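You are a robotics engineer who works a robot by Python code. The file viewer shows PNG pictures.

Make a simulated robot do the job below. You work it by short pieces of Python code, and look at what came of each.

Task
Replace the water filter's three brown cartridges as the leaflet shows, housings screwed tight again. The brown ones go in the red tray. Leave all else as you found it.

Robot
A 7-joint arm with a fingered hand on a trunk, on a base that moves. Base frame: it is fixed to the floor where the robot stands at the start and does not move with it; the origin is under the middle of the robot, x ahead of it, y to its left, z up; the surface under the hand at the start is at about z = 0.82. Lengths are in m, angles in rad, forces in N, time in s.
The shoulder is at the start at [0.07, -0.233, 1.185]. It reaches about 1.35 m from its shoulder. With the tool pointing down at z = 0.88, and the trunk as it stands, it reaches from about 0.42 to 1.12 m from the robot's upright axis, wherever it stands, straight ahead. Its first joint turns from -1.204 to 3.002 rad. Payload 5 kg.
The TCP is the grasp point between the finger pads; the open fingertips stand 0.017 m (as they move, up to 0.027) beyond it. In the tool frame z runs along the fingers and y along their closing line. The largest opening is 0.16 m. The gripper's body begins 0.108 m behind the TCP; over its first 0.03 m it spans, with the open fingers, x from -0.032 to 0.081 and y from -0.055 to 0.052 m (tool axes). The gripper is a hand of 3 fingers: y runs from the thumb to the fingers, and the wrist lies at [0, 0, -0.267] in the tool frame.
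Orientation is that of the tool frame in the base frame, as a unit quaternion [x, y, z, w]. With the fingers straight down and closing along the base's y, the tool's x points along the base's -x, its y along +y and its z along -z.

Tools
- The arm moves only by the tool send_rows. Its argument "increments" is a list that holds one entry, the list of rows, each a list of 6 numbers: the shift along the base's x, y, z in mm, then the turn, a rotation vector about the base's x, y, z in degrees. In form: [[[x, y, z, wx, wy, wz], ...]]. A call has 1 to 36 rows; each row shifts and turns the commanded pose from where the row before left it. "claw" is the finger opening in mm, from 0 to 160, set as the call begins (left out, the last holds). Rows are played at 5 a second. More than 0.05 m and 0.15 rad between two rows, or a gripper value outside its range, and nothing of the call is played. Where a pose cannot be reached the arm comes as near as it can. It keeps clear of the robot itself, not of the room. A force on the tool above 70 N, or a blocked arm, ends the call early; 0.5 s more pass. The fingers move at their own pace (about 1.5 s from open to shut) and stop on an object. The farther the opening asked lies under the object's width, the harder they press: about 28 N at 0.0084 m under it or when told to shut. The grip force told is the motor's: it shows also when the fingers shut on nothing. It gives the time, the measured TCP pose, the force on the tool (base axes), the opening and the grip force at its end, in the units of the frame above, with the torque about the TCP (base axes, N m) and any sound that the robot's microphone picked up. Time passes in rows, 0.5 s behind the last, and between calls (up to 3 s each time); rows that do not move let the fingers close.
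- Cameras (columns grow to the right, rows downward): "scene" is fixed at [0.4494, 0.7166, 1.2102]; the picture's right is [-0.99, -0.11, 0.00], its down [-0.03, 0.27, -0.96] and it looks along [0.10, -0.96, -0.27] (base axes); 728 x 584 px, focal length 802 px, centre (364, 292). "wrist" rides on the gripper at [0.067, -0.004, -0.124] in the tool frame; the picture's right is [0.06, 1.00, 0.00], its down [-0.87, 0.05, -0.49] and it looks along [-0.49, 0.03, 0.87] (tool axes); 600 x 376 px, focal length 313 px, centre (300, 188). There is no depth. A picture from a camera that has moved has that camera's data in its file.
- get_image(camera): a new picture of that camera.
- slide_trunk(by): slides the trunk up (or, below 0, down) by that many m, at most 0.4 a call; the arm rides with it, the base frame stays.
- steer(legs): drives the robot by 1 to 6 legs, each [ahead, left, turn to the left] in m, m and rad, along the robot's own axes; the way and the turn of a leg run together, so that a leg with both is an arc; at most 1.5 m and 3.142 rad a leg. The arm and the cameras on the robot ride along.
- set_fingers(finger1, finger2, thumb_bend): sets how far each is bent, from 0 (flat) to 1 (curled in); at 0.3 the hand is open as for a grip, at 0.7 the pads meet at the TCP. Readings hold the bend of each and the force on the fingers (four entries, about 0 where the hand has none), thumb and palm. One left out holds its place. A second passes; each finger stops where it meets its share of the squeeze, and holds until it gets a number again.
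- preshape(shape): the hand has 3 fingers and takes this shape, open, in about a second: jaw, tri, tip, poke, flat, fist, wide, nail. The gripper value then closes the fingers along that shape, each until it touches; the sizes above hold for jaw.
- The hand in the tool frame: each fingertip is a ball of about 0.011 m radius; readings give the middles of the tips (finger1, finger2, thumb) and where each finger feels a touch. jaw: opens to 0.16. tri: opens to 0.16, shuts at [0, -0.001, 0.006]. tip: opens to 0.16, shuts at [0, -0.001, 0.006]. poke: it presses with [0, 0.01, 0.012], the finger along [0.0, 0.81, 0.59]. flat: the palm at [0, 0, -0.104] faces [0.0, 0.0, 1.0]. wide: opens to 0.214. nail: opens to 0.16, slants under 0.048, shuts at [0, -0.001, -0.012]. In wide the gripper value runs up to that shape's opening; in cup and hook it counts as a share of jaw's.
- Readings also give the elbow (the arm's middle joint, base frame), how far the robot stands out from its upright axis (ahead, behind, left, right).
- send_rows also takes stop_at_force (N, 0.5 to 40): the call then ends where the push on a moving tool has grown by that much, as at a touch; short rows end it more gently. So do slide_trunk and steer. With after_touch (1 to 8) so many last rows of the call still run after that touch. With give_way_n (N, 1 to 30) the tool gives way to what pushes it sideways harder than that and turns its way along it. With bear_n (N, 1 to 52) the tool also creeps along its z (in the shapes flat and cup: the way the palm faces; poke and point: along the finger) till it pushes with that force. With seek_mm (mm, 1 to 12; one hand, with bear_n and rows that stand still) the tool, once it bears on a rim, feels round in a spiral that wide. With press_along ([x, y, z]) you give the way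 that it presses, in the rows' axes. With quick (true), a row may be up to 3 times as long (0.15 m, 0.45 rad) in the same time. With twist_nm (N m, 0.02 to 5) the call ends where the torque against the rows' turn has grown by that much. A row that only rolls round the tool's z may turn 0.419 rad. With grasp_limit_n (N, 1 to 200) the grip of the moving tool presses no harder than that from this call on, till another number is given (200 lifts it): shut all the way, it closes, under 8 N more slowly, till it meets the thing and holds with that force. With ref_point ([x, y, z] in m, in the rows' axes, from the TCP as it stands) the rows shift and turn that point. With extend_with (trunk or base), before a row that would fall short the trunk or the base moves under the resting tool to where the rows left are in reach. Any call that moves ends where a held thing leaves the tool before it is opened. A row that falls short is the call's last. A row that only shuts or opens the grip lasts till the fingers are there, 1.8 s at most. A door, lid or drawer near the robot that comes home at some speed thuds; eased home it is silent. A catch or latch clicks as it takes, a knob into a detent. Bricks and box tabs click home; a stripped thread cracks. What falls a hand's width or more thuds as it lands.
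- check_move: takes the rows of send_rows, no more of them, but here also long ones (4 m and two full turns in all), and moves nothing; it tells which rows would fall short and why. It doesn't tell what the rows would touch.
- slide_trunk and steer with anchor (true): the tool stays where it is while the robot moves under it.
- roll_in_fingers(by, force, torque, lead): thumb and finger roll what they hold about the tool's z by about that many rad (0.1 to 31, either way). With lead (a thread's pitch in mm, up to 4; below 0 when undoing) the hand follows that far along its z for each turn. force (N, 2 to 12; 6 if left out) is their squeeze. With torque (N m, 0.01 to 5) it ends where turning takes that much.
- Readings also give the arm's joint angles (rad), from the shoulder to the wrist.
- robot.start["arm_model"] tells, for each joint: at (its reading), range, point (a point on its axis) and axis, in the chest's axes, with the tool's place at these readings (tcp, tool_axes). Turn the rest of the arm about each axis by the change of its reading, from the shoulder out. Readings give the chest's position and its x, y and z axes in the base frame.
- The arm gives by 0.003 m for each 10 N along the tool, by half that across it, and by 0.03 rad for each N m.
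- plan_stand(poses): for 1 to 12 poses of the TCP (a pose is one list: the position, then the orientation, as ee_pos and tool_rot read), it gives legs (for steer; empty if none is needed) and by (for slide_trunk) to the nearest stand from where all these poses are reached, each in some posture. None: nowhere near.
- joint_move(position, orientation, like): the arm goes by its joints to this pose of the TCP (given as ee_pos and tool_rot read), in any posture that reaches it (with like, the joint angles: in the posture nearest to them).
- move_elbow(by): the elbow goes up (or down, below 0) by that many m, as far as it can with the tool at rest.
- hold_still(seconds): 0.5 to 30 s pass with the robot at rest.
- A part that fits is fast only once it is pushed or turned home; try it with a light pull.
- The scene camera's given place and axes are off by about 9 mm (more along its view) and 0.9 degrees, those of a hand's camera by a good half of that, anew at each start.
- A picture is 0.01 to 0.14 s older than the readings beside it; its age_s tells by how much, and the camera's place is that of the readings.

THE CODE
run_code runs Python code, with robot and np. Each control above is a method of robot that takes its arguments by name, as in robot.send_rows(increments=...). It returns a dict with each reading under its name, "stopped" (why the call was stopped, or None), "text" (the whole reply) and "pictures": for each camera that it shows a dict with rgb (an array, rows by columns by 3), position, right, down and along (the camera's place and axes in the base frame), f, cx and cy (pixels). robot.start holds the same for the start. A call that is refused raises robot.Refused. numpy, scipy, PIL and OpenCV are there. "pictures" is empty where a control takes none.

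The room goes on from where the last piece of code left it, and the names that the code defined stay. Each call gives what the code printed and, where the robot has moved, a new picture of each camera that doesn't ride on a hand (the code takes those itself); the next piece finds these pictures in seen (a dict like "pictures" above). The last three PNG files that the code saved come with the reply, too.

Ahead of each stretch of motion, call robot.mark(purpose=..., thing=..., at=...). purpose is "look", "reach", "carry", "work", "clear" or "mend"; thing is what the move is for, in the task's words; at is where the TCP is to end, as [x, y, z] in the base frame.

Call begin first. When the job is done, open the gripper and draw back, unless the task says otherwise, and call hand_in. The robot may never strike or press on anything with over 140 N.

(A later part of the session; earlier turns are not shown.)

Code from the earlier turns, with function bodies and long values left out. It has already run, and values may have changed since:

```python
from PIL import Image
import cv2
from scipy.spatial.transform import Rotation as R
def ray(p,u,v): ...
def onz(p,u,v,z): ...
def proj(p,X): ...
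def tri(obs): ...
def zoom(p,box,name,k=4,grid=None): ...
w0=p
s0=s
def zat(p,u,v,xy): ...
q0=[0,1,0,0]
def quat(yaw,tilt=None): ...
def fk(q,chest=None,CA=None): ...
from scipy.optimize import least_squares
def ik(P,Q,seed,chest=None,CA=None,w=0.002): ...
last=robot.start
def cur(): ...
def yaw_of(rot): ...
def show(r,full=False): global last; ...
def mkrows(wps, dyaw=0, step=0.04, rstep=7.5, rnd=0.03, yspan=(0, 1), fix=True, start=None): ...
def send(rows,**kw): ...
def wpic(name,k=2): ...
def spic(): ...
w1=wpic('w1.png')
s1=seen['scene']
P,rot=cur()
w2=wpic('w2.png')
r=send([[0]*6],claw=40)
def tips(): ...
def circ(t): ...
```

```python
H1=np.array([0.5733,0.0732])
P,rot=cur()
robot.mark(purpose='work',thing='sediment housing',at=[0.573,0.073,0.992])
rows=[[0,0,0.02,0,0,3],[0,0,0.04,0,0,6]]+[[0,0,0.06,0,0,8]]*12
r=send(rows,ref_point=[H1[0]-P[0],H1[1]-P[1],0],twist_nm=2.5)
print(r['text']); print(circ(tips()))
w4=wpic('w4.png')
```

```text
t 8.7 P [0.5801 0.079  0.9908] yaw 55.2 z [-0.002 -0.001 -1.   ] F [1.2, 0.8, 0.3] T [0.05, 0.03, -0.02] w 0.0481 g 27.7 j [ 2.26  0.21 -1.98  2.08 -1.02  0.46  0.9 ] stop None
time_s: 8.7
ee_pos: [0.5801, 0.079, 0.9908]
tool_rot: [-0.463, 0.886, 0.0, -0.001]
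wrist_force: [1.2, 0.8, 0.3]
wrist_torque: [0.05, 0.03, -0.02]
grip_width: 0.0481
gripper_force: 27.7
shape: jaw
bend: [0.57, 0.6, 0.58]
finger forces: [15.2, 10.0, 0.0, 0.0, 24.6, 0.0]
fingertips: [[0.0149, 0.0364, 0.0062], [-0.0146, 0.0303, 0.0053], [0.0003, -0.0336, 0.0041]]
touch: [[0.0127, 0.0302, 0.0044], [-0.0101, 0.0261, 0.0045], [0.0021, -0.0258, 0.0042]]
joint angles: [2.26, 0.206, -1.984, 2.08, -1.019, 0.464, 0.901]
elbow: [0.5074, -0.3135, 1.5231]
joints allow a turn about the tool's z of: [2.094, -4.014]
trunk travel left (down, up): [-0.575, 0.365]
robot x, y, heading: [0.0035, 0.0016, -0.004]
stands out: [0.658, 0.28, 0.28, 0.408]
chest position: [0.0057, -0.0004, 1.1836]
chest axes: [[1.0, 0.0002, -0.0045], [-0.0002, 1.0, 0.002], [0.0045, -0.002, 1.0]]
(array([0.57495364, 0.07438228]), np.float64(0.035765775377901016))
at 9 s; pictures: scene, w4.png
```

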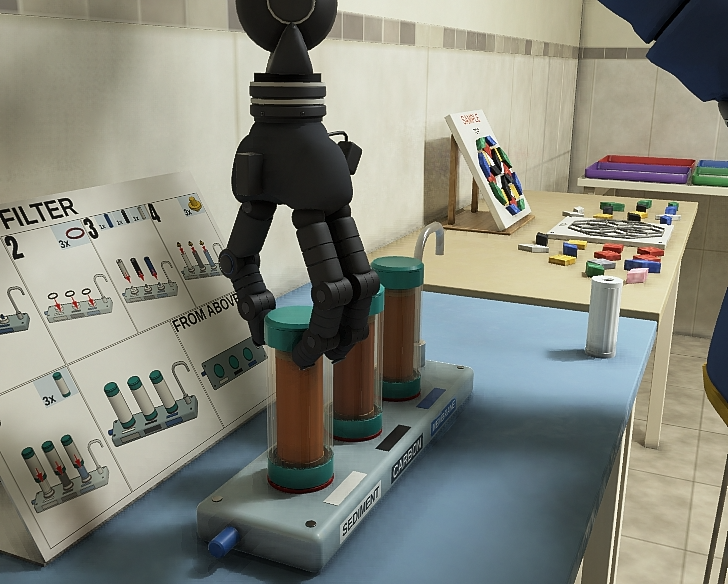

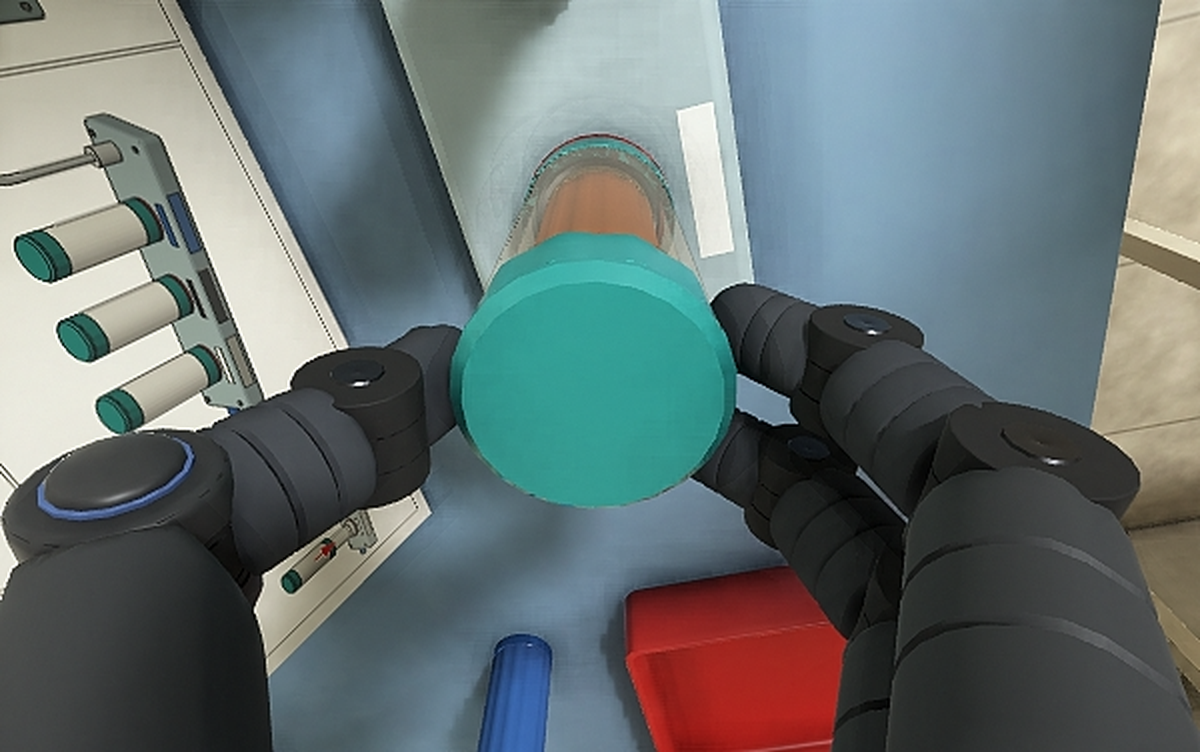

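```python
H1=np.array([0.5742,0.0738])
P,rot=cur()
r=send([[0,0,0.065,0,0,8]]*14,ref_point=[H1[0]-P[0],H1[1]-P[1],0],twist_nm=1.5)
print(circ(tips()))
w5=wpic('w5.png')
P,rot=cur()
r=send([[0,0,0.065,0,0,8]]*13,ref_point=[H1[0]-P[0],H1[1]-P[1],0],twist_nm=1.5)
print(r['text']);print(circ(tips()))
w6=wpic('w6.png')
s2=spic(); zoom(s2,(250,430,350,510),'a.png',10,10)
```

```text
t 12.0 P [0.5675 0.0781 0.9923] yaw 167.1 z [-0.004  0.002 -1.   ] F [2.1, 3.8, -0.1] T [0.06, 0.02, -0.02] w 0.0468 g 23.9 j [ 2.4   0.15 -2.13  2.12 -0.81  0.5  -0.99] stop None
(array([0.57418254, 0.07612618]), np.float64(0.03667447192149407))
t 15.1 P [0.5716 0.0664 0.9926] yaw -88.9 z [-0.     0.003 -1.   ] F [4.2, 9.5, -6.8] T [0.0, -0.07, -0.04] w 0.0472 g 24.2 j [ 2.52  0.09 -2.29  2.13 -0.6   0.53 -2.77] stop None
time_s: 15.1
ee_pos: [0.5716, 0.0664, 0.9926]
tool_rot: [0.7, 0.714, 0.001, -0.001]
wrist_force: [4.2, 9.5, -6.8]
wrist_torque: [0.0, -0.07, -0.04]
grip_width: 0.0472
gripper_force: 24.2
shape: jaw
bend: [0.56, 0.6, 0.58]
finger forces: [16.2, 7.0, 0.0, 0.0, 16.1, 0.0]
fingertips: [[0.0149, 0.0381, 0.0071], [-0.0145, 0.031, 0.0064], [0.0, -0.0345, 0.0035]]
touch: [[0.0128, 0.031, 0.0054], [-0.01, 0.0244, 0.0052], [0.0014, -0.0254, 0.0041]]
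joint angles: [2.519, 0.087, -2.286, 2.133, -0.6, 0.527, -2.772]
elbow: [0.4181, -0.2516, 1.6268]
joints allow a turn about the tool's z of: [5.934, -0.175]
trunk travel left (down, up): [-0.575, 0.365]
robot x, y, heading: [0.0035, 0.0016, -0.004]
stands out: [0.653, 0.28, 0.28, 0.353]
chest position: [0.0051, -0.003, 1.1837]
chest axes: [[1.0, 0.0001, -0.0044], [-0.0001, 1.0, 0.0008], [0.0044, -0.0008, 1.0]]
(array([0.57309501, 0.07459342]), np.float64(0.03706451436355127))
at 15 s; pictures: scene, w5.png, w6.png, a.png
```

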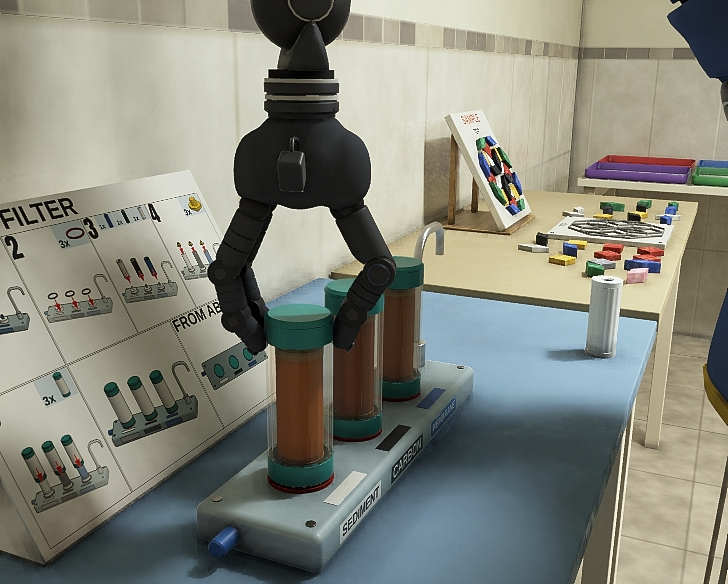

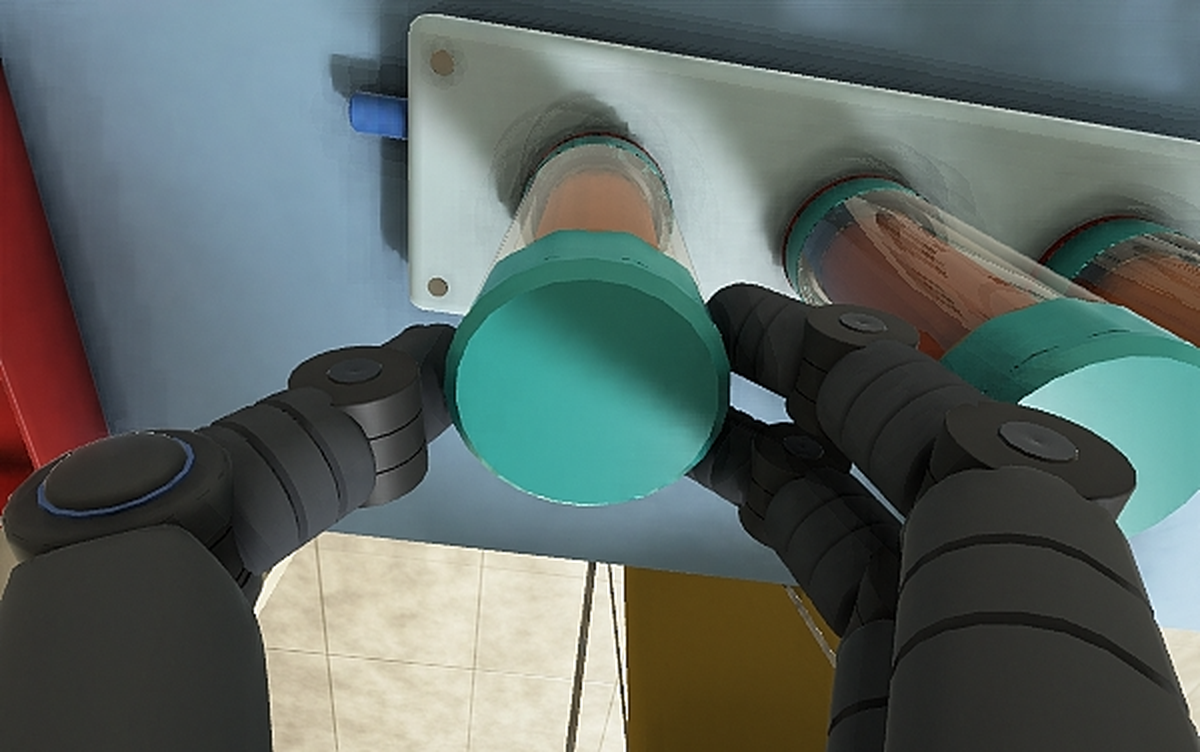

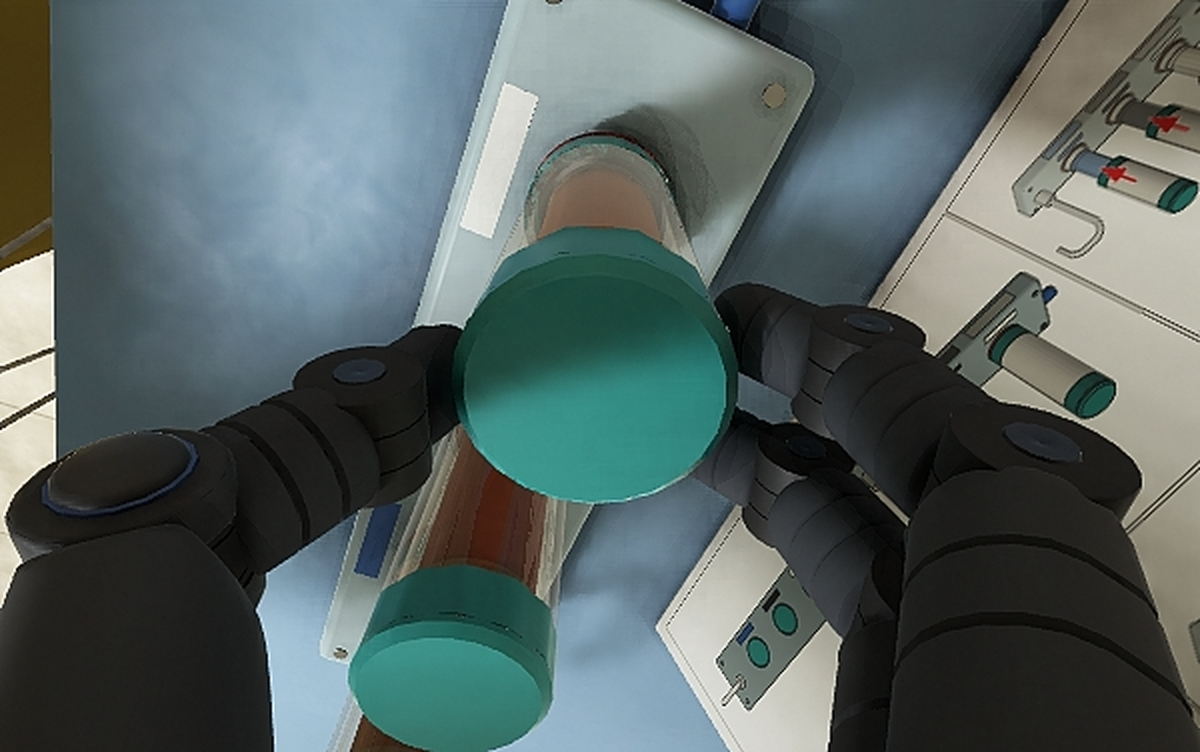

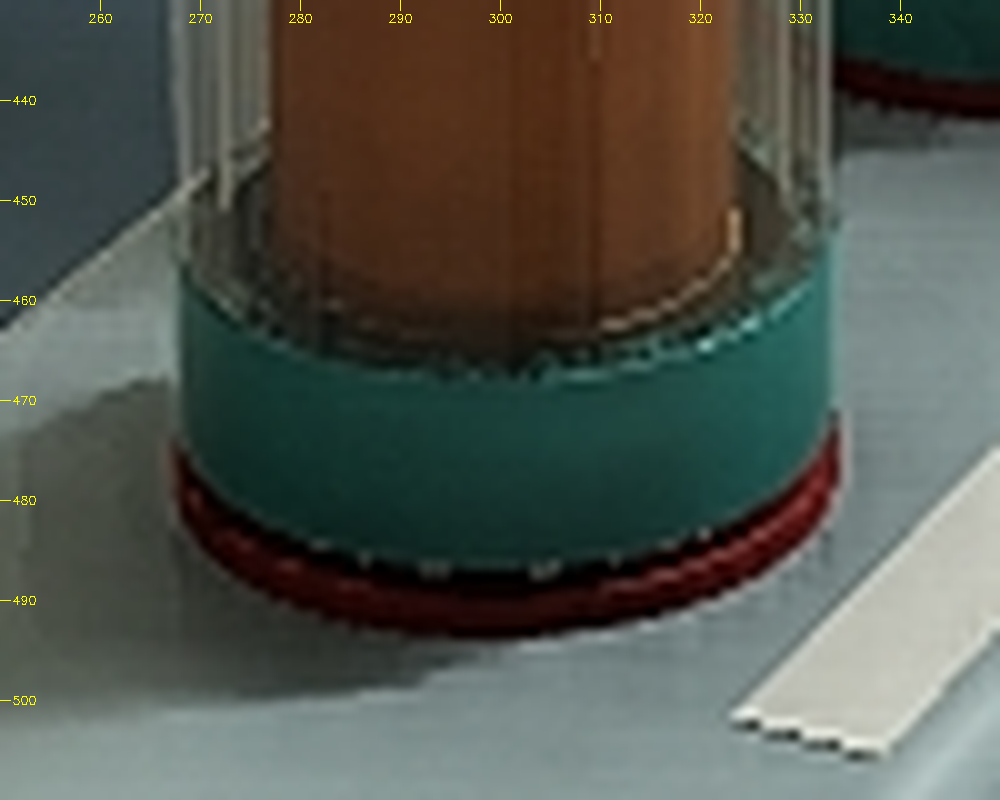

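```python
OBS=[] # (pic, name, u, v)
def add(p,k,**d):
    for n,(u,v) in d.items(): OBS.append((p,n,u/k,v/k))
add(w1,2,A=(656,42.5),B=(732,214),C=(81,388),L1=(585,69),L2=(597,99),L3=(494,158),L4=(478,133),K1=(398,183),K2=(412,206),K3=(324,259),K4=(307,238),M1=(238,280),M2=(254,298),M3=(179,345),M4=(162,326),F1=(935,269),F2=(383,522))
add(w2,2,A=(698,15),B=(786,232),L1=(606,47),L2=(621,85),L3=(488,163),L4=(468,131),K1=(369,192),K2=(388,221),K3=(277,287),K4=(257,261),M1=(175,311),M2=(194,334),M3=(104,389),M4=(82,366),F1=(1026,297),F2=(361,584))
add(w4,2,L1=(734,252),L2=(701,258),L3=(677,110),L4=(713,101),F1=(431,514))
add(w5,2,B=(442,63),A=(437,287))
add(w6,2,B=(774,96),C=(341,652),L1=(505,83),L2=(538,94),L3=(492,239),L4=(460,229),F2=(656,626))
add(w0,2,F1=(663,221))
add(s0,1,A=(310.7,523.7),B=(217,499),C=(460.5,367.5),L1=(338,505.5),L2=(323,502),L3=(353,471),L4=(366.7,474.5),K1=(388.5,451.5),K2=(375,448.7),K3=(398.5,424.7),K4=(411,427.3),M1=(428.5,408.7),M2=(416.5,407),M3=(434,388),M4=(445.7,389.3),F1=(45,563))
def corr(p,x):
    A=np.array([p['right'],p['down'],p['along']]).T
    U,_,Vt=np.linalg.svd(A);A=U@Vt
    B=A@R.from_rotvec(x[3:6]).as_matrix()
    q=dict(p);q['position']=np.array(p['position'])+A@x[:3];q['right'],q['down'],q['along']=B.T;return q
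XW=np.zeros(6);XS=np.zeros(6)
def C(p): return corr(p,XS if p['f']>500 else XW)
KNOWN={}
def ba():
    global XW,XS,PT
    names=sorted({o[1] for o in OBS});pics=[]
    for o in OBS:
        if o[0]['f']<500 and not any(o[0] is q for q in pics): pics.append(o[0])
    X0=[KNOWN[n] if n in KNOWN else tri([(o[0],o[2],o[3]) for o in OBS if o[1]==n])[0] for n in names]
    def f(x):
        res=[x[:3]/0.004,x[3:6]/0.007,x[6:9]/0.007,x[9:12]/0.012]
        d=x[12:12+6*len(pics)].reshape(-1,6);res+=[(d/np.r_[[0.0008]*3,[0.002]*3]).ravel()]
        X=x[12+6*len(pics):].reshape(-1,3)
        cp=[corr(q,x[:6]+d[i]) for i,q in enumerate(pics)];cs=corr(s0,x[6:12])
        for p,n,u,v in OBS:
            c=cs if p['f']>500 else cp[[i for i,q in enumerate(pics) if q is p][0]]
            res.append((proj(c,X[names.index(n)])-[u,v])/0.5)
        for n in KNOWN:
            if n in names: res.append((X[names.index(n)]-KNOWN[n])/0.001)
        return np.concatenate(res)
    s=least_squares(f,np.r_[np.zeros(12+6*len(pics)),np.ravel(X0)],x_scale=0.001)
    XW=s.x[:6];XS=s.x[6:12];PT=dict(zip(names,s.x[12+6*len(pics):].reshape(-1,3)))
    print('rms',np.sqrt(np.mean(s.fun**2)),'XW',XW.round(4),'XS',XS.round(4));print(s.x[12:12+6*len(pics)].reshape(-1,6).round(4))
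    for n in names: print(n,PT[n].round(4))
ba()
print('top',tri([(C(w1),283.7,155),(C(s0),299,316),(C(w2),298,195)]))
for (ub,vb,ut,vt) in [(301,477,299,316),(353,429,354.5,286.5),(394.5,391.5,397,264)]:
    print(onz(C(s0),ub,vb,0.852).round(4),onz(C(s0),ut,vt,1.002).round(4))
```

```text
rms 0.5970778910924103 XW [ 0.0035 -0.0065 -0.0046 -0.0008 -0.0047  0.0024] XS [ 0.0013 -0.0001  0.0084  0.0043  0.0009 -0.0015]
[[-0.0008  0.0002 -0.0004 -0.0005 -0.0018 -0.0004]
 [-0.0002 -0.0001  0.0003  0.0004 -0.      0.0002]
 [-0.0002  0.0002  0.0001 -0.0005 -0.0002 -0.0005]
 [ 0.0003  0.0002  0.0001 -0.0003  0.0007 -0.0002]
 [ 0.0008 -0.0008 -0.0002  0.0009  0.0003  0.0008]
 [ 0.0003  0.     -0.     -0.0001  0.0007  0.0002]]
A [0.5516 0.1498 0.858 ]
B [0.6367 0.1221 0.8586]
C [ 0.4305 -0.2226  0.8541]
F1 [0.7604 0.183  0.8288]
F2 [ 0.6344 -0.2129  0.8282]
K1 [0.5009 0.0146 0.8561]
K2 [0.5135 0.01   0.8561]
K3 [ 0.4949 -0.0483  0.8553]
K4 [ 0.4821 -0.0441  0.8548]
L1 [0.5347 0.1191 0.8576]
L2 [0.5477 0.1147 0.8572]
L3 [0.5292 0.0575 0.8566]
L4 [0.516  0.0615 0.8565]
M1 [ 0.4666 -0.0913  0.855 ]
M2 [ 0.4786 -0.0955  0.8551]
M3 [ 0.4608 -0.1537  0.8544]
M4 [ 0.4481 -0.1476  0.8555]
top (array([0.57246328, 0.07632326, 1.00786917]), [array([-0.9, -0.7]), array([-0.3,  0. ]), array([0.8, 0.9])])
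[0.5757 0.0651 0.852 ] [0.5759 0.0577 1.002 ]
[ 0.5411 -0.0395  0.852 ] [ 0.5399 -0.0441  1.002 ]
[ 0.506 -0.143  0.852] [ 0.505  -0.1424  1.002 ]
at 15 s; pictures: none, as the robot has not moved
```

```python
def draw(p,box,name,k,circles=(),polys=(),grid=10):
    zoom(p,box,name,k,grid);a=np.array(Image.open(name)).copy();c=C(p)
    for X,rad in circles:
        uv=proj(c,X);d=(np.array(X)-c['position'])@c['along']
        cv2.circle(a,tuple(((uv-box[:2])*k).round().astype(int)),int(rad*c['f']/d*k),(255,0,255),1)
    for pl in polys:
        uv=np.array([(proj(c,X)-box[:2])*k for X in pl]).round().astype(np.int32);cv2.polylines(a,[uv],False,(255,255,0),1)
    Image.fromarray(a).save(name)
def ring(x,y,z,r,n=48): return [[x+r*np.cos(t),y+r*np.sin(t),z] for t in np.linspace(0,2*np.pi,n+1)]
P1=np.array([0.5763,0.0821,1.0609]);R1=R.from_quat([0.422,0.907,0.004,0.001])
T1=[P1+R1.apply(f) for f in [[0.0143,0.0548,0.0076],[-0.0146,0.0542,0.007],[-0.0002,-0.0559,0.005]]]
draw(s1,(200,220,390,330),'a.png',6,[(t,0.011) for t in T1],[ring(0.5735,0.0755,1.008,0.026)])
draw(w1,(140,100,460,240),'b.png',4,[(t,0.011) for t in T1],[ring(0.5735,0.0755,1.008,0.026)])
```

```text
at 15 s; pictures: a.png, b.png
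```

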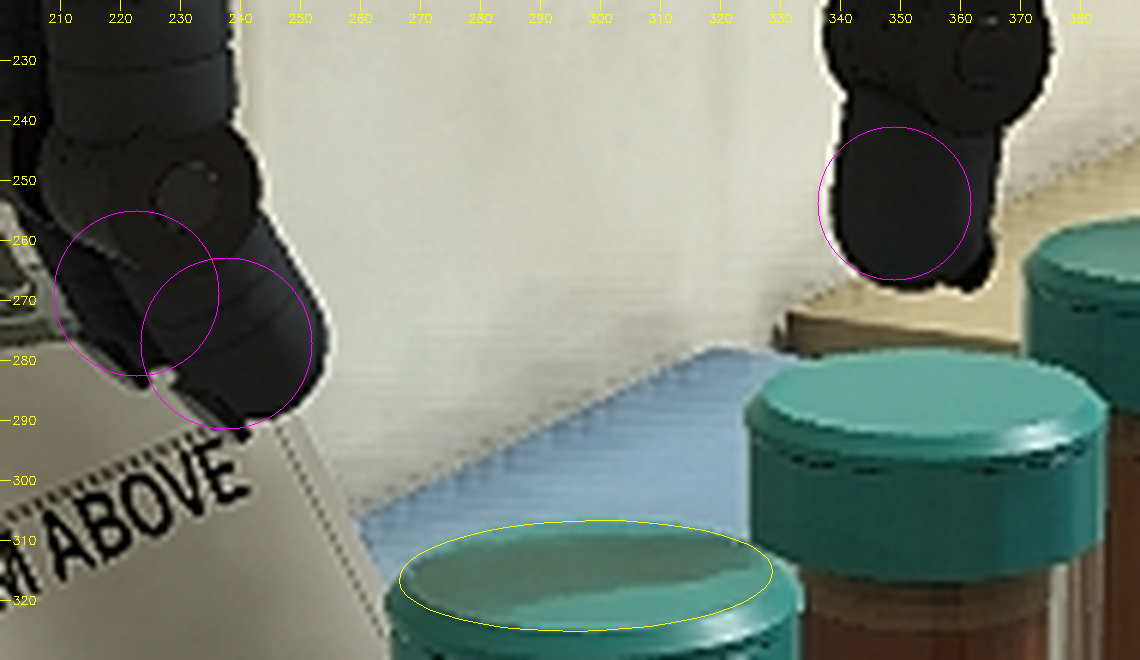

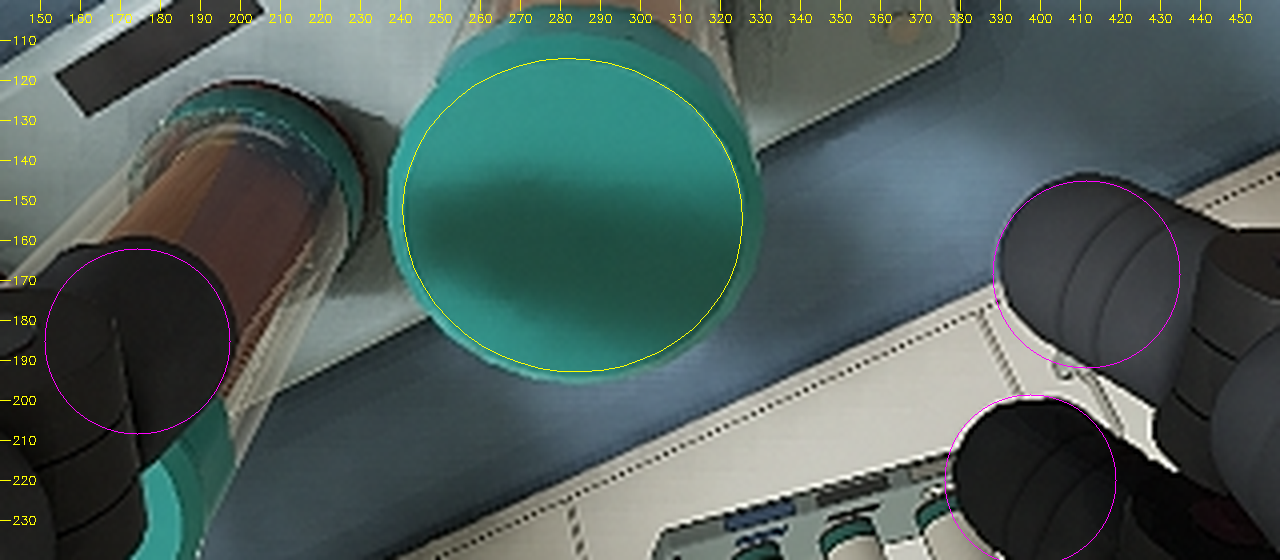

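```python
KNOWN.update(t1=T1[0],t2=T1[1],t3=T1[2])
add(s0,1,t3=(351.3,255.3),t1=(240.5,276.5)); add(w1,1,t3=(175.5,183),t1=(412,166.5),t2=(398,220))
SAMEZ=[['L1','L2','L3','L4','K1','K2','K3','K4','M1','M2','M3','M4'],['A','B','C'],['F1','F2']]
def ba(verbose=True):
    global XW,XS,PT
    names=sorted({o[1] for o in OBS});pics=[]
    for o in OBS:
        if o[0]['f']<500 and not any(o[0] is q for q in pics): pics.append(o[0])
    X0=[KNOWN[n] if n in KNOWN else tri([(o[0],o[2],o[3]) for o in OBS if o[1]==n])[0] for n in names]
    def f(x):
        res=[x[:3]/0.004,x[3:6]/0.007,x[6:9]/0.007,x[9:12]/0.012]
        d=x[12:12+6*len(pics)].reshape(-1,6);res+=[(d/np.r_[[0.0008]*3,[0.002]*3]).ravel()]
        X=x[12+6*len(pics):].reshape(-1,3)
        cp=[corr(q,x[:6]+d[i]) for i,q in enumerate(pics)];cs=corr(s0,x[6:12])
        for p,n,u,v in OBS:
            c=cs if p['f']>500 else cp[[i for i,q in enumerate(pics) if q is p][0]]
            res.append((proj(c,X[names.index(n)])-[u,v])/0.5)
        for n in KNOWN:
            if n in names: res.append((X[names.index(n)]-KNOWN[n])/0.001)
        for g in SAMEZ:
            z=np.array([X[names.index(n),2] for n in g]);res.append((z-z.mean())/0.0004)
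        return np.concatenate(res)
    s=least_squares(f,np.r_[np.zeros(12+6*len(pics)),np.ravel(X0)],x_scale=0.001)
    XW=s.x[:6];XS=s.x[6:12];PT=dict(zip(names,s.x[12+6*len(pics):].reshape(-1,3)))
    print('rms',np.sqrt(np.mean(s.fun**2)),'XW',XW.round(4),'XS',XS.round(4))
    if verbose:
        for n in names: print(n,PT[n].round(4))
ba()
print('top',tri([(C(w1),283.7,155),(C(s0),299,316),(C(w2),298,195)]))
# commanded pose is tracked from here on
CMD=np.array([0.5713,0.0626,0.9918]); CY=271.0
def send(rows,**kw):
    global CMD,CY
    rows=np.array(rows,float)
    for i in range(0,len(rows),36):
        rr=rows[i:i+36].round(3)
        r=robot.send_rows(increments=[rr.tolist()],**kw); show(r)
        if r['stopped'] or 'bear_n' in kw or 'give_way_n' in kw:
            P,rot=cur(); CMD=P-BIAS; CY+=(yaw_of(rot)-CY-rr[:,5].sum()/2+180)%360-180+rr[:,5].sum()/2
            if r['stopped']: break
        else:
            CMD=CMD+rr[:,:3].sum(0)/1000; CY+=rr[:,5].sum()
            print('   meas-cmd mm',((cur()[0]-CMD)*1000).round(1))
    return r
BIAS=np.array([0,0.002,0.0005])
H1=np.array([0.574,0.0752])
d=(np.r_[H1,0.9935]-BIAS-CMD)*1000
robot.mark(purpose='work',thing='sediment housing',at=[0.574,0.075,0.996])
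r=send([[0]*6,[d[0],d[1],d[2],0,0,-8]]+[[0,0,0,0,0,-22.5]]*14,claw=76)
r=send([[0]*6],claw=40)
print(last['fingertips'],circ(tips()))
```

```text
rms 0.5811663672636551 XW [ 0.0044 -0.0063 -0.0044 -0.     -0.0072  0.0018] XS [ 0.0008  0.0016  0.0072  0.0078  0.0001 -0.0072]
A [0.5518 0.1497 0.8581]
B [0.637  0.122  0.8582]
C [ 0.4317 -0.2185  0.858 ]
F1 [0.7609 0.183  0.8277]
F2 [ 0.6346 -0.2136  0.8277]
K1 [0.5012 0.0151 0.8574]
K2 [0.5138 0.0105 0.8574]
K3 [ 0.4953 -0.0471  0.8574]
K4 [ 0.4826 -0.0428  0.8573]
L1 [0.5349 0.1191 0.8576]
L2 [0.5479 0.1146 0.8575]
L3 [0.5293 0.0577 0.8574]
L4 [0.5162 0.0616 0.8574]
M1 [ 0.4672 -0.0898  0.8574]
M2 [ 0.4791 -0.094   0.8574]
M3 [ 0.4615 -0.1512  0.8574]
M4 [ 0.4488 -0.1462  0.8576]
t1 [0.6082 0.1284 1.0541]
t2 [0.6273 0.1054 1.0545]
t3 [0.5333 0.046  1.0549]
top (array([0.57307192, 0.07659472, 1.00811619]), [array([-0.4, -0.5]), array([0.3, 0.2]), array([1.1, 1.3])])
t 21.1 P [0.5734 0.0757 0.9957] yaw -52.2 z [ 0.002 -0.001 -1.   ] F [-0.3, 0.2, -0.2] T [0.0, 0.0, 0.02] w 0.0754 g 0.0 j [ 2.15  0.25 -1.84  2.09 -1.18  0.42  2.75] stop None
   meas-cmd mm [-0.6  2.5  2.7]
t 22.3 P [0.5718 0.0754 0.9954] yaw -52.0 z [-0.001  0.003 -1.   ] F [-2.2, -2.6, 0.5] T [0.04, 0.0, 0.04] w 0.0512 g 28.6 j [ 2.15  0.25 -1.85  2.09 -1.18  0.42  2.75] stop None
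   meas-cmd mm [-2.2  2.2  2.4]
[[0.0152, 0.0345, 0.0062], [-0.0156, 0.034, 0.0062], [0.0008, -0.0368, 0.0037]] (array([0.57188907, 0.07593462]), np.float64(0.037198864783951124))
at 22 s; pictures: scene
```

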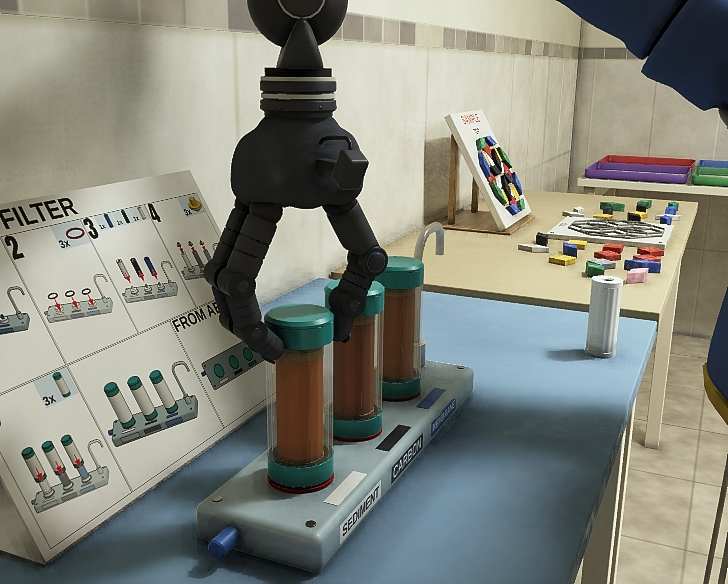

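```python
r=send([[-0.2,0,1.0,0,0,7]]+[[0,0,0.125,0,0,15]]*10,quick=True,twist_nm=1.5)
print(last['fingertips'],circ(tips()))
s3=spic(); zoom(s3,(250,430,350,510),'a.png',8,10)
```

```text
t 25.0 P [0.5743 0.0742 0.9963] yaw 105.0 z [ 0.004 -0.005 -1.   ] F [4.5, -3.3, -0.2] T [-0.03, -0.03, -0.05] w 0.0503 g 28.1 j [ 2.32  0.19 -2.04  2.1  -0.95  0.49  0.05] stop None
   meas-cmd mm [0.5 1.  1. ]
[[0.0151, 0.0337, 0.0059], [-0.0156, 0.034, 0.0062], [0.0, -0.0373, 0.0051]] (array([0.5742391 , 0.07474702]), np.float64(0.03723259042073074))
at 25 s; pictures: scene, a.png
```

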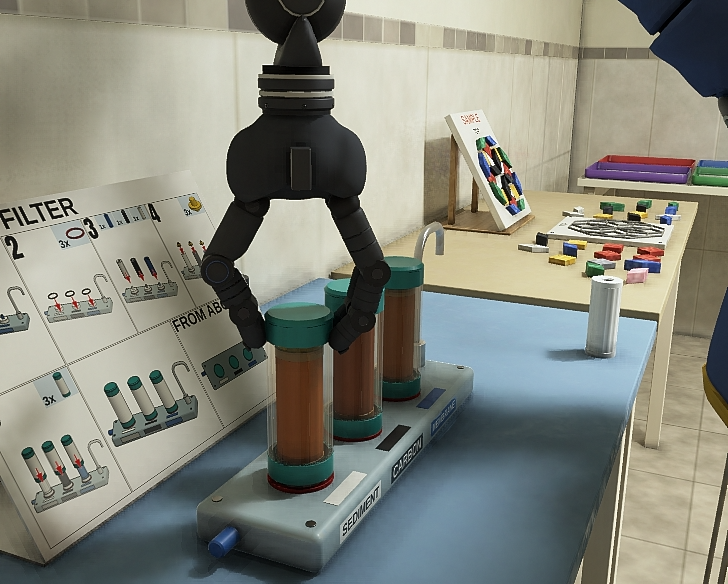

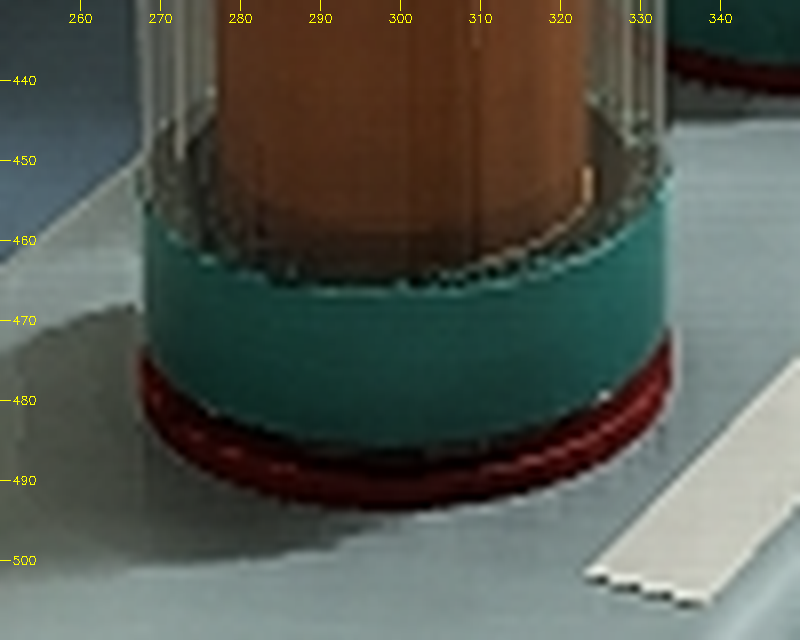

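```python
r=send([[0.5,-0.3,1.0,0,0,10]]+[[0,0,0.2,0,0,15]]*10+[[0,0,0.1,0,0,5]],quick=True,twist_nm=1.5)
print(last['fingertips'],circ(tips()))
s3=spic(); zoom(s3,(250,430,350,510),'a.png',8,10)
```

```text
t 27.9 P [0.5726 0.0757 0.9984] yaw -90.0 z [ 0.     0.003 -1.   ] F [-2.6, 0.4, -7.3] T [-0.02, 0.01, -0.04] w 0.0496 g 27.7 j [ 2.51  0.08 -2.27  2.12 -0.61  0.54 -2.75] stop None
   meas-cmd mm [-1.7  2.8  0. ]
[[0.0152, 0.0354, 0.0063], [-0.0156, 0.034, 0.0062], [0.0001, -0.0361, 0.0056]] (array([0.57358416, 0.07705021]), np.float64(0.037104700406905826))
at 28 s; pictures: scene, a.png
```

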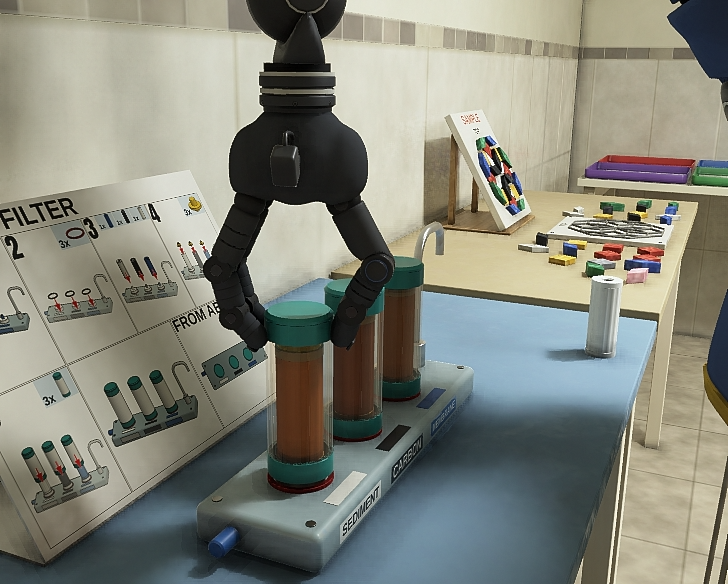

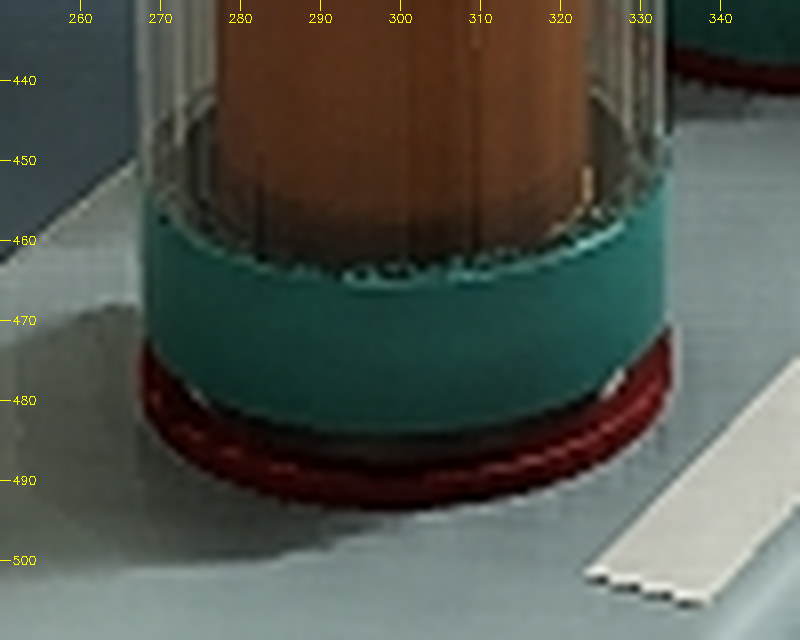

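```python
r=send([[0]*6]+[[0,0,0,0,0,-23]]*14,claw=76)
r=send([[0]*6],claw=40)
print(last['fingertips'],circ(tips()))
r=send([[-0.3,0,1.5,0,0,8]]+[[0,0,0.2,0,0,15]]*7,quick=True,twist_nm=1.5)
print(last['fingertips'],circ(tips()))
s3=spic(); zoom(s3,(250,430,350,510),'a.png',8,10)
```

```text
t 32.9 P [0.5739 0.075  1.0007] yaw -52.2 z [ 0.002  0.004 -1.   ] F [0.1, 0.1, 0.2] T [0.0, 0.02, 0.06] w 0.0751 g 0.1 j [ 2.16  0.26 -1.84  2.09 -1.19  0.43  2.75] stop None
   meas-cmd mm [-0.4  2.1  2.3]
t 34.0 P [0.5728 0.0743 1.001 ] yaw -51.8 z [-0.001  0.003 -1.   ] F [-2.8, -2.7, 0.1] T [0.0, 0.01, -0.01] w 0.0496 g 27.5 j [ 2.16  0.26 -1.84  2.09 -1.19  0.43  2.74] stop None
   meas-cmd mm [-1.5  1.4  2.6]
[[0.0152, 0.0331, 0.0053], [-0.0151, 0.0344, 0.0057], [-0.0001, -0.0361, 0.0045]] (array([0.57401855, 0.07352328]), np.float64(0.03659648392733409))
t 36.0 P [0.5734 0.0744 1.0026] yaw 60.8 z [-0.004  0.002 -1.   ] F [2.2, -4.4, -5.2] T [-0.02, 0.02, -0.04] w 0.049 g 28.0 j [ 2.28  0.22 -1.97  2.09 -1.03  0.48  0.8 ] stop None
   meas-cmd mm [-0.6  1.5  1.3]
[[0.0152, 0.0331, 0.0053], [-0.0151, 0.0344, 0.0057], [-0.0002, -0.037, 0.0037]] (array([0.57406251, 0.07563532]), np.float64(0.037027704252617255))
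at 36 s; pictures: scene, a.png
```

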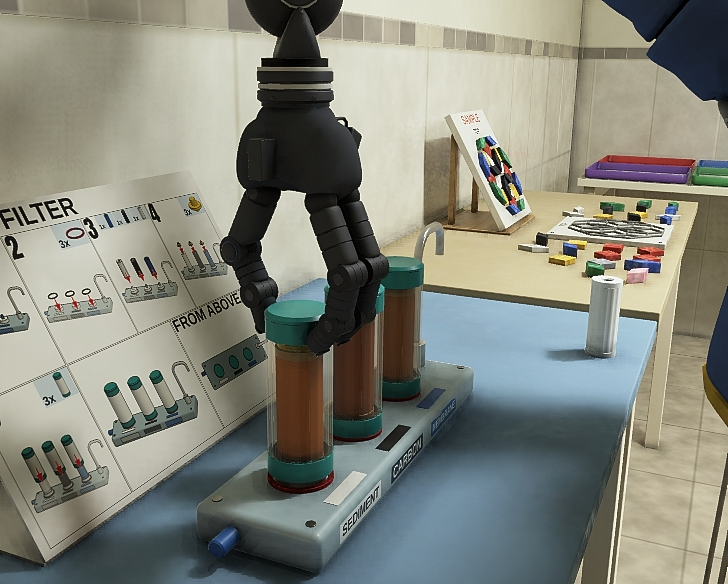

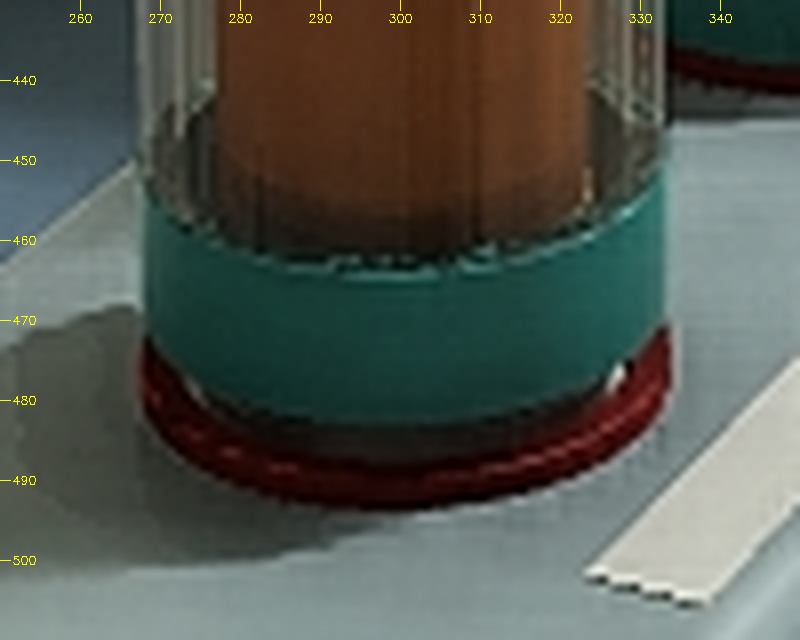

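```python
r=send([[0,0,0.15,0,0,15]]*7,quick=True,twist_nm=1.5)
if last['wrist_force'][2]<-3 or np.hypot(*last['wrist_force'][:2])>2:
    r=send([[0,0,0.15,0,0,15]]*7,quick=True,twist_nm=1.5)
print(last['fingertips'],circ(tips()))
s3=spic(); zoom(s3,(250,430,350,510),'a.png',8,10)
```

```text
t 38.0 P [0.5741 0.0752 1.0032] yaw 166.2 z [-0.    -0.002 -1.   ] F [4.2, -0.7, -5.9] T [-0.11, -0.01, 0.0] w 0.0488 g 28.1 j [ 2.4   0.16 -2.12  2.1  -0.84  0.52 -0.99] stop None
   meas-cmd mm [0.1 2.3 0.9]
t 39.9 P [0.5728 0.0759 1.004 ] yaw -88.8 z [ 0.  0. -1.] F [-3.2, -0.2, -3.1] T [0.01, -0.2, -0.06] w 0.0481 g 27.5 j [ 2.52  0.08 -2.26  2.11 -0.62  0.56 -2.77] stop None
   meas-cmd mm [-1.2  3.   0.7]
[[0.0152, 0.0331, 0.0053], [-0.0151, 0.0344, 0.0057], [0.0003, -0.0361, 0.0038]] (array([0.57329454, 0.07453213]), np.float64(0.036603916957711945))
at 40 s; pictures: scene, a.png
```

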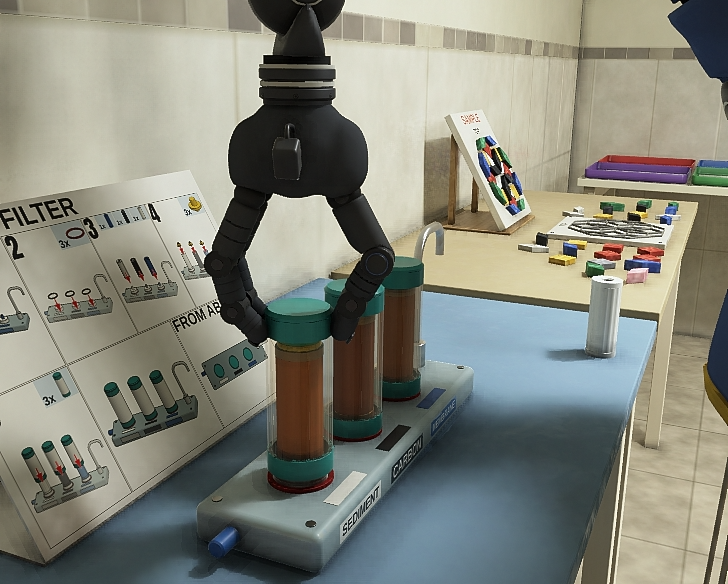

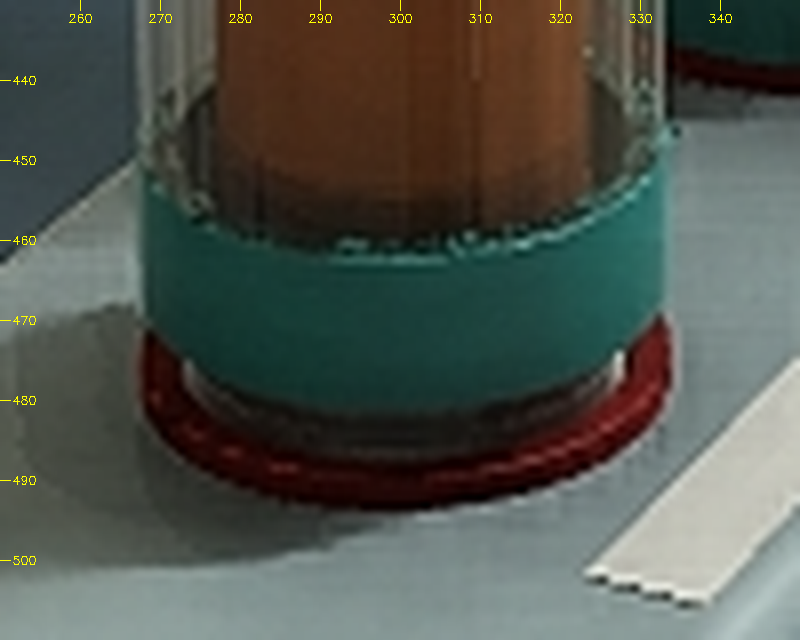

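```python
r=send([[0,0,2,0,0,0]]*3,stop_at_force=6)
print(r['text'])
s3=spic(); zoom(s3,(250,430,350,510),'a.png',8,10)
```

```text
t 40.9 P [0.5726 0.0759 1.004 ] yaw -88.9 z [ 0.004 -0.004 -1.   ] F [-1.1, 0.2, -1.0] T [0.0, -0.1, -0.01] w 0.0481 g 26.8 j [ 2.52  0.08 -2.26  2.11 -0.62  0.55 -2.77] stop stopped in row 3: the force on the tool changed by as much as was asked; the commanded pose now lies on the row's line, as far along as the tool got
time_s: 40.9
ee_pos: [0.5726, 0.0759, 1.004]
tool_rot: [0.7, 0.714, 0.0, 0.003]
wrist_force: [-1.1, 0.2, -1.0]
wrist_torque: [0.0, -0.1, -0.01]
grip_width: 0.0481
gripper_force: 26.8
shape: jaw
bend: [0.59, 0.58, 0.58]
finger forces: [13.1, 13.8, 0.0, 0.1, 26.0, 0.0]
fingertips: [[0.0154, 0.0334, 0.0056], [-0.0151, 0.0344, 0.0057], [0.0003, -0.0361, 0.0038]]
touch: [[0.0105, 0.0269, 0.0066], [-0.0106, 0.0273, 0.0065], [0.0007, -0.0272, 0.0054]]
joint angles: [2.517, 0.082, -2.262, 2.114, -0.625, 0.55, -2.772]
elbow: [0.4163, -0.2523, 1.6262]
joints allow a turn about the tool's z of: [5.934, -0.175]
trunk travel left (down, up): [-0.575, 0.365]
robot x, y, heading: [0.0035, 0.0016, -0.004]
stands out: [0.653, 0.28, 0.28, 0.351]
chest position: [0.0034, -0.0017, 1.1845]
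chest axes: [[1.0, 0.0, -0.0037], [0.0, 1.0, 0.0016], [0.0037, -0.0016, 1.0]]
stopped in row 3: the force on the tool changed by as much as was asked; the commanded pose now lies on the row's line, as far along as the tool got
at 41 s; pictures: scene, a.png
```

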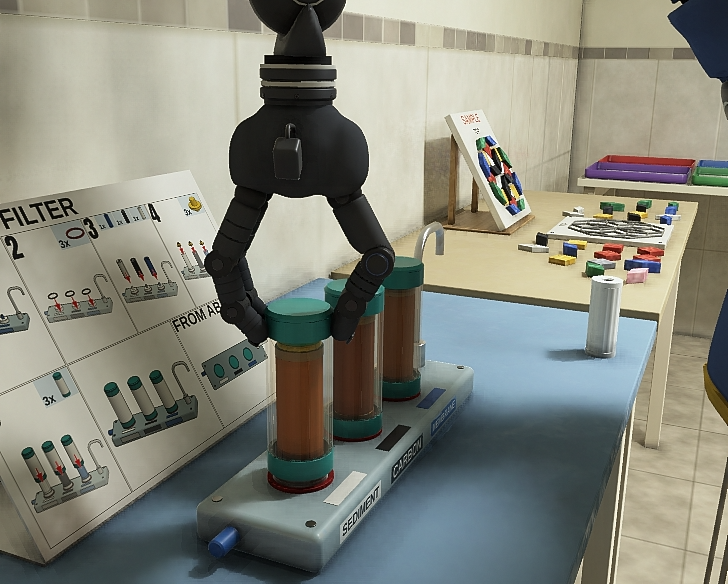

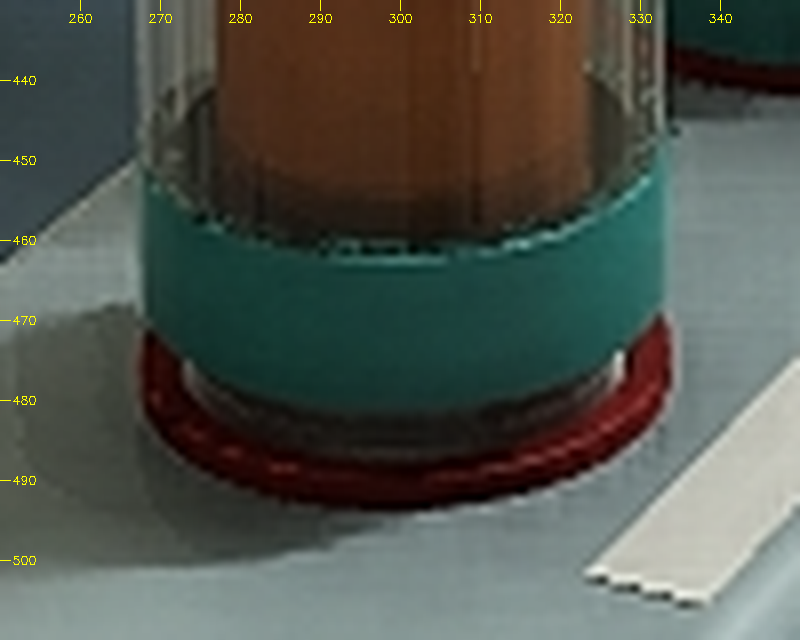

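```python
BIAS=np.array([-0.0005,0.002,0.0023]); CMD=np.array([0.574,0.0729,1.002]); CY=271
r=send([[0]*6]+[[0,0,0,0,0,-23]]*14,claw=76)
r=send([[0]*6],claw=40)
print(last['fingertips'],circ(tips()))
r=send([[0,0,2,0,0,8]]+[[0,0,0.2,0,0,15]]*8,quick=True,twist_nm=1.5)
print(last['fingertips'],circ(tips()))
s3=spic(); zoom(s3,(250,430,350,510),'a.png',8,10)
```

```text
t 45.5 P [0.5733 0.0751 1.004 ] yaw -51.2 z [-0.004  0.002 -1.   ] F [-0.6, 0.0, -0.4] T [0.02, -0.01, 0.01] w 0.0757 g 0.0 j [ 2.16  0.26 -1.83  2.08 -1.2   0.44  2.72] stop None
   meas-cmd mm [-0.7  2.2  2. ]
t 46.6 P [0.5728 0.0754 1.0043] yaw -50.8 z [-0.004  0.002 -1.   ] F [-2.2, -1.1, 0.4] T [-0.02, 0.0, -0.03] w 0.0509 g 28.0 j [ 2.15  0.26 -1.83  2.08 -1.2   0.44  2.72] stop None
   meas-cmd mm [-1.2  2.5  2.3]
[[0.0147, 0.034, 0.005], [-0.015, 0.0351, 0.0066], [-0.0001, -0.037, 0.0042]] (array([0.57391938, 0.07451426]), np.float64(0.03733831019294941))
t 49.0 P [0.5734 0.0752 1.0076] yaw 76.9 z [-0.002 -0.001 -1.   ] F [0.5, -0.5, -0.8] T [0.01, 0.0, 0.03] w 0.0501 g 28.5 j [ 2.29  0.22 -1.98  2.09 -1.01  0.49  0.52] stop None
   meas-cmd mm [-0.6  2.3  2. ]
[[0.0149, 0.0329, 0.0057], [-0.015, 0.0351, 0.0066], [-0.0001, -0.037, 0.0042]] (array([0.57388577, 0.07769211]), np.float64(0.037165760976908886))
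at 49 s; pictures: scene, a.png
```

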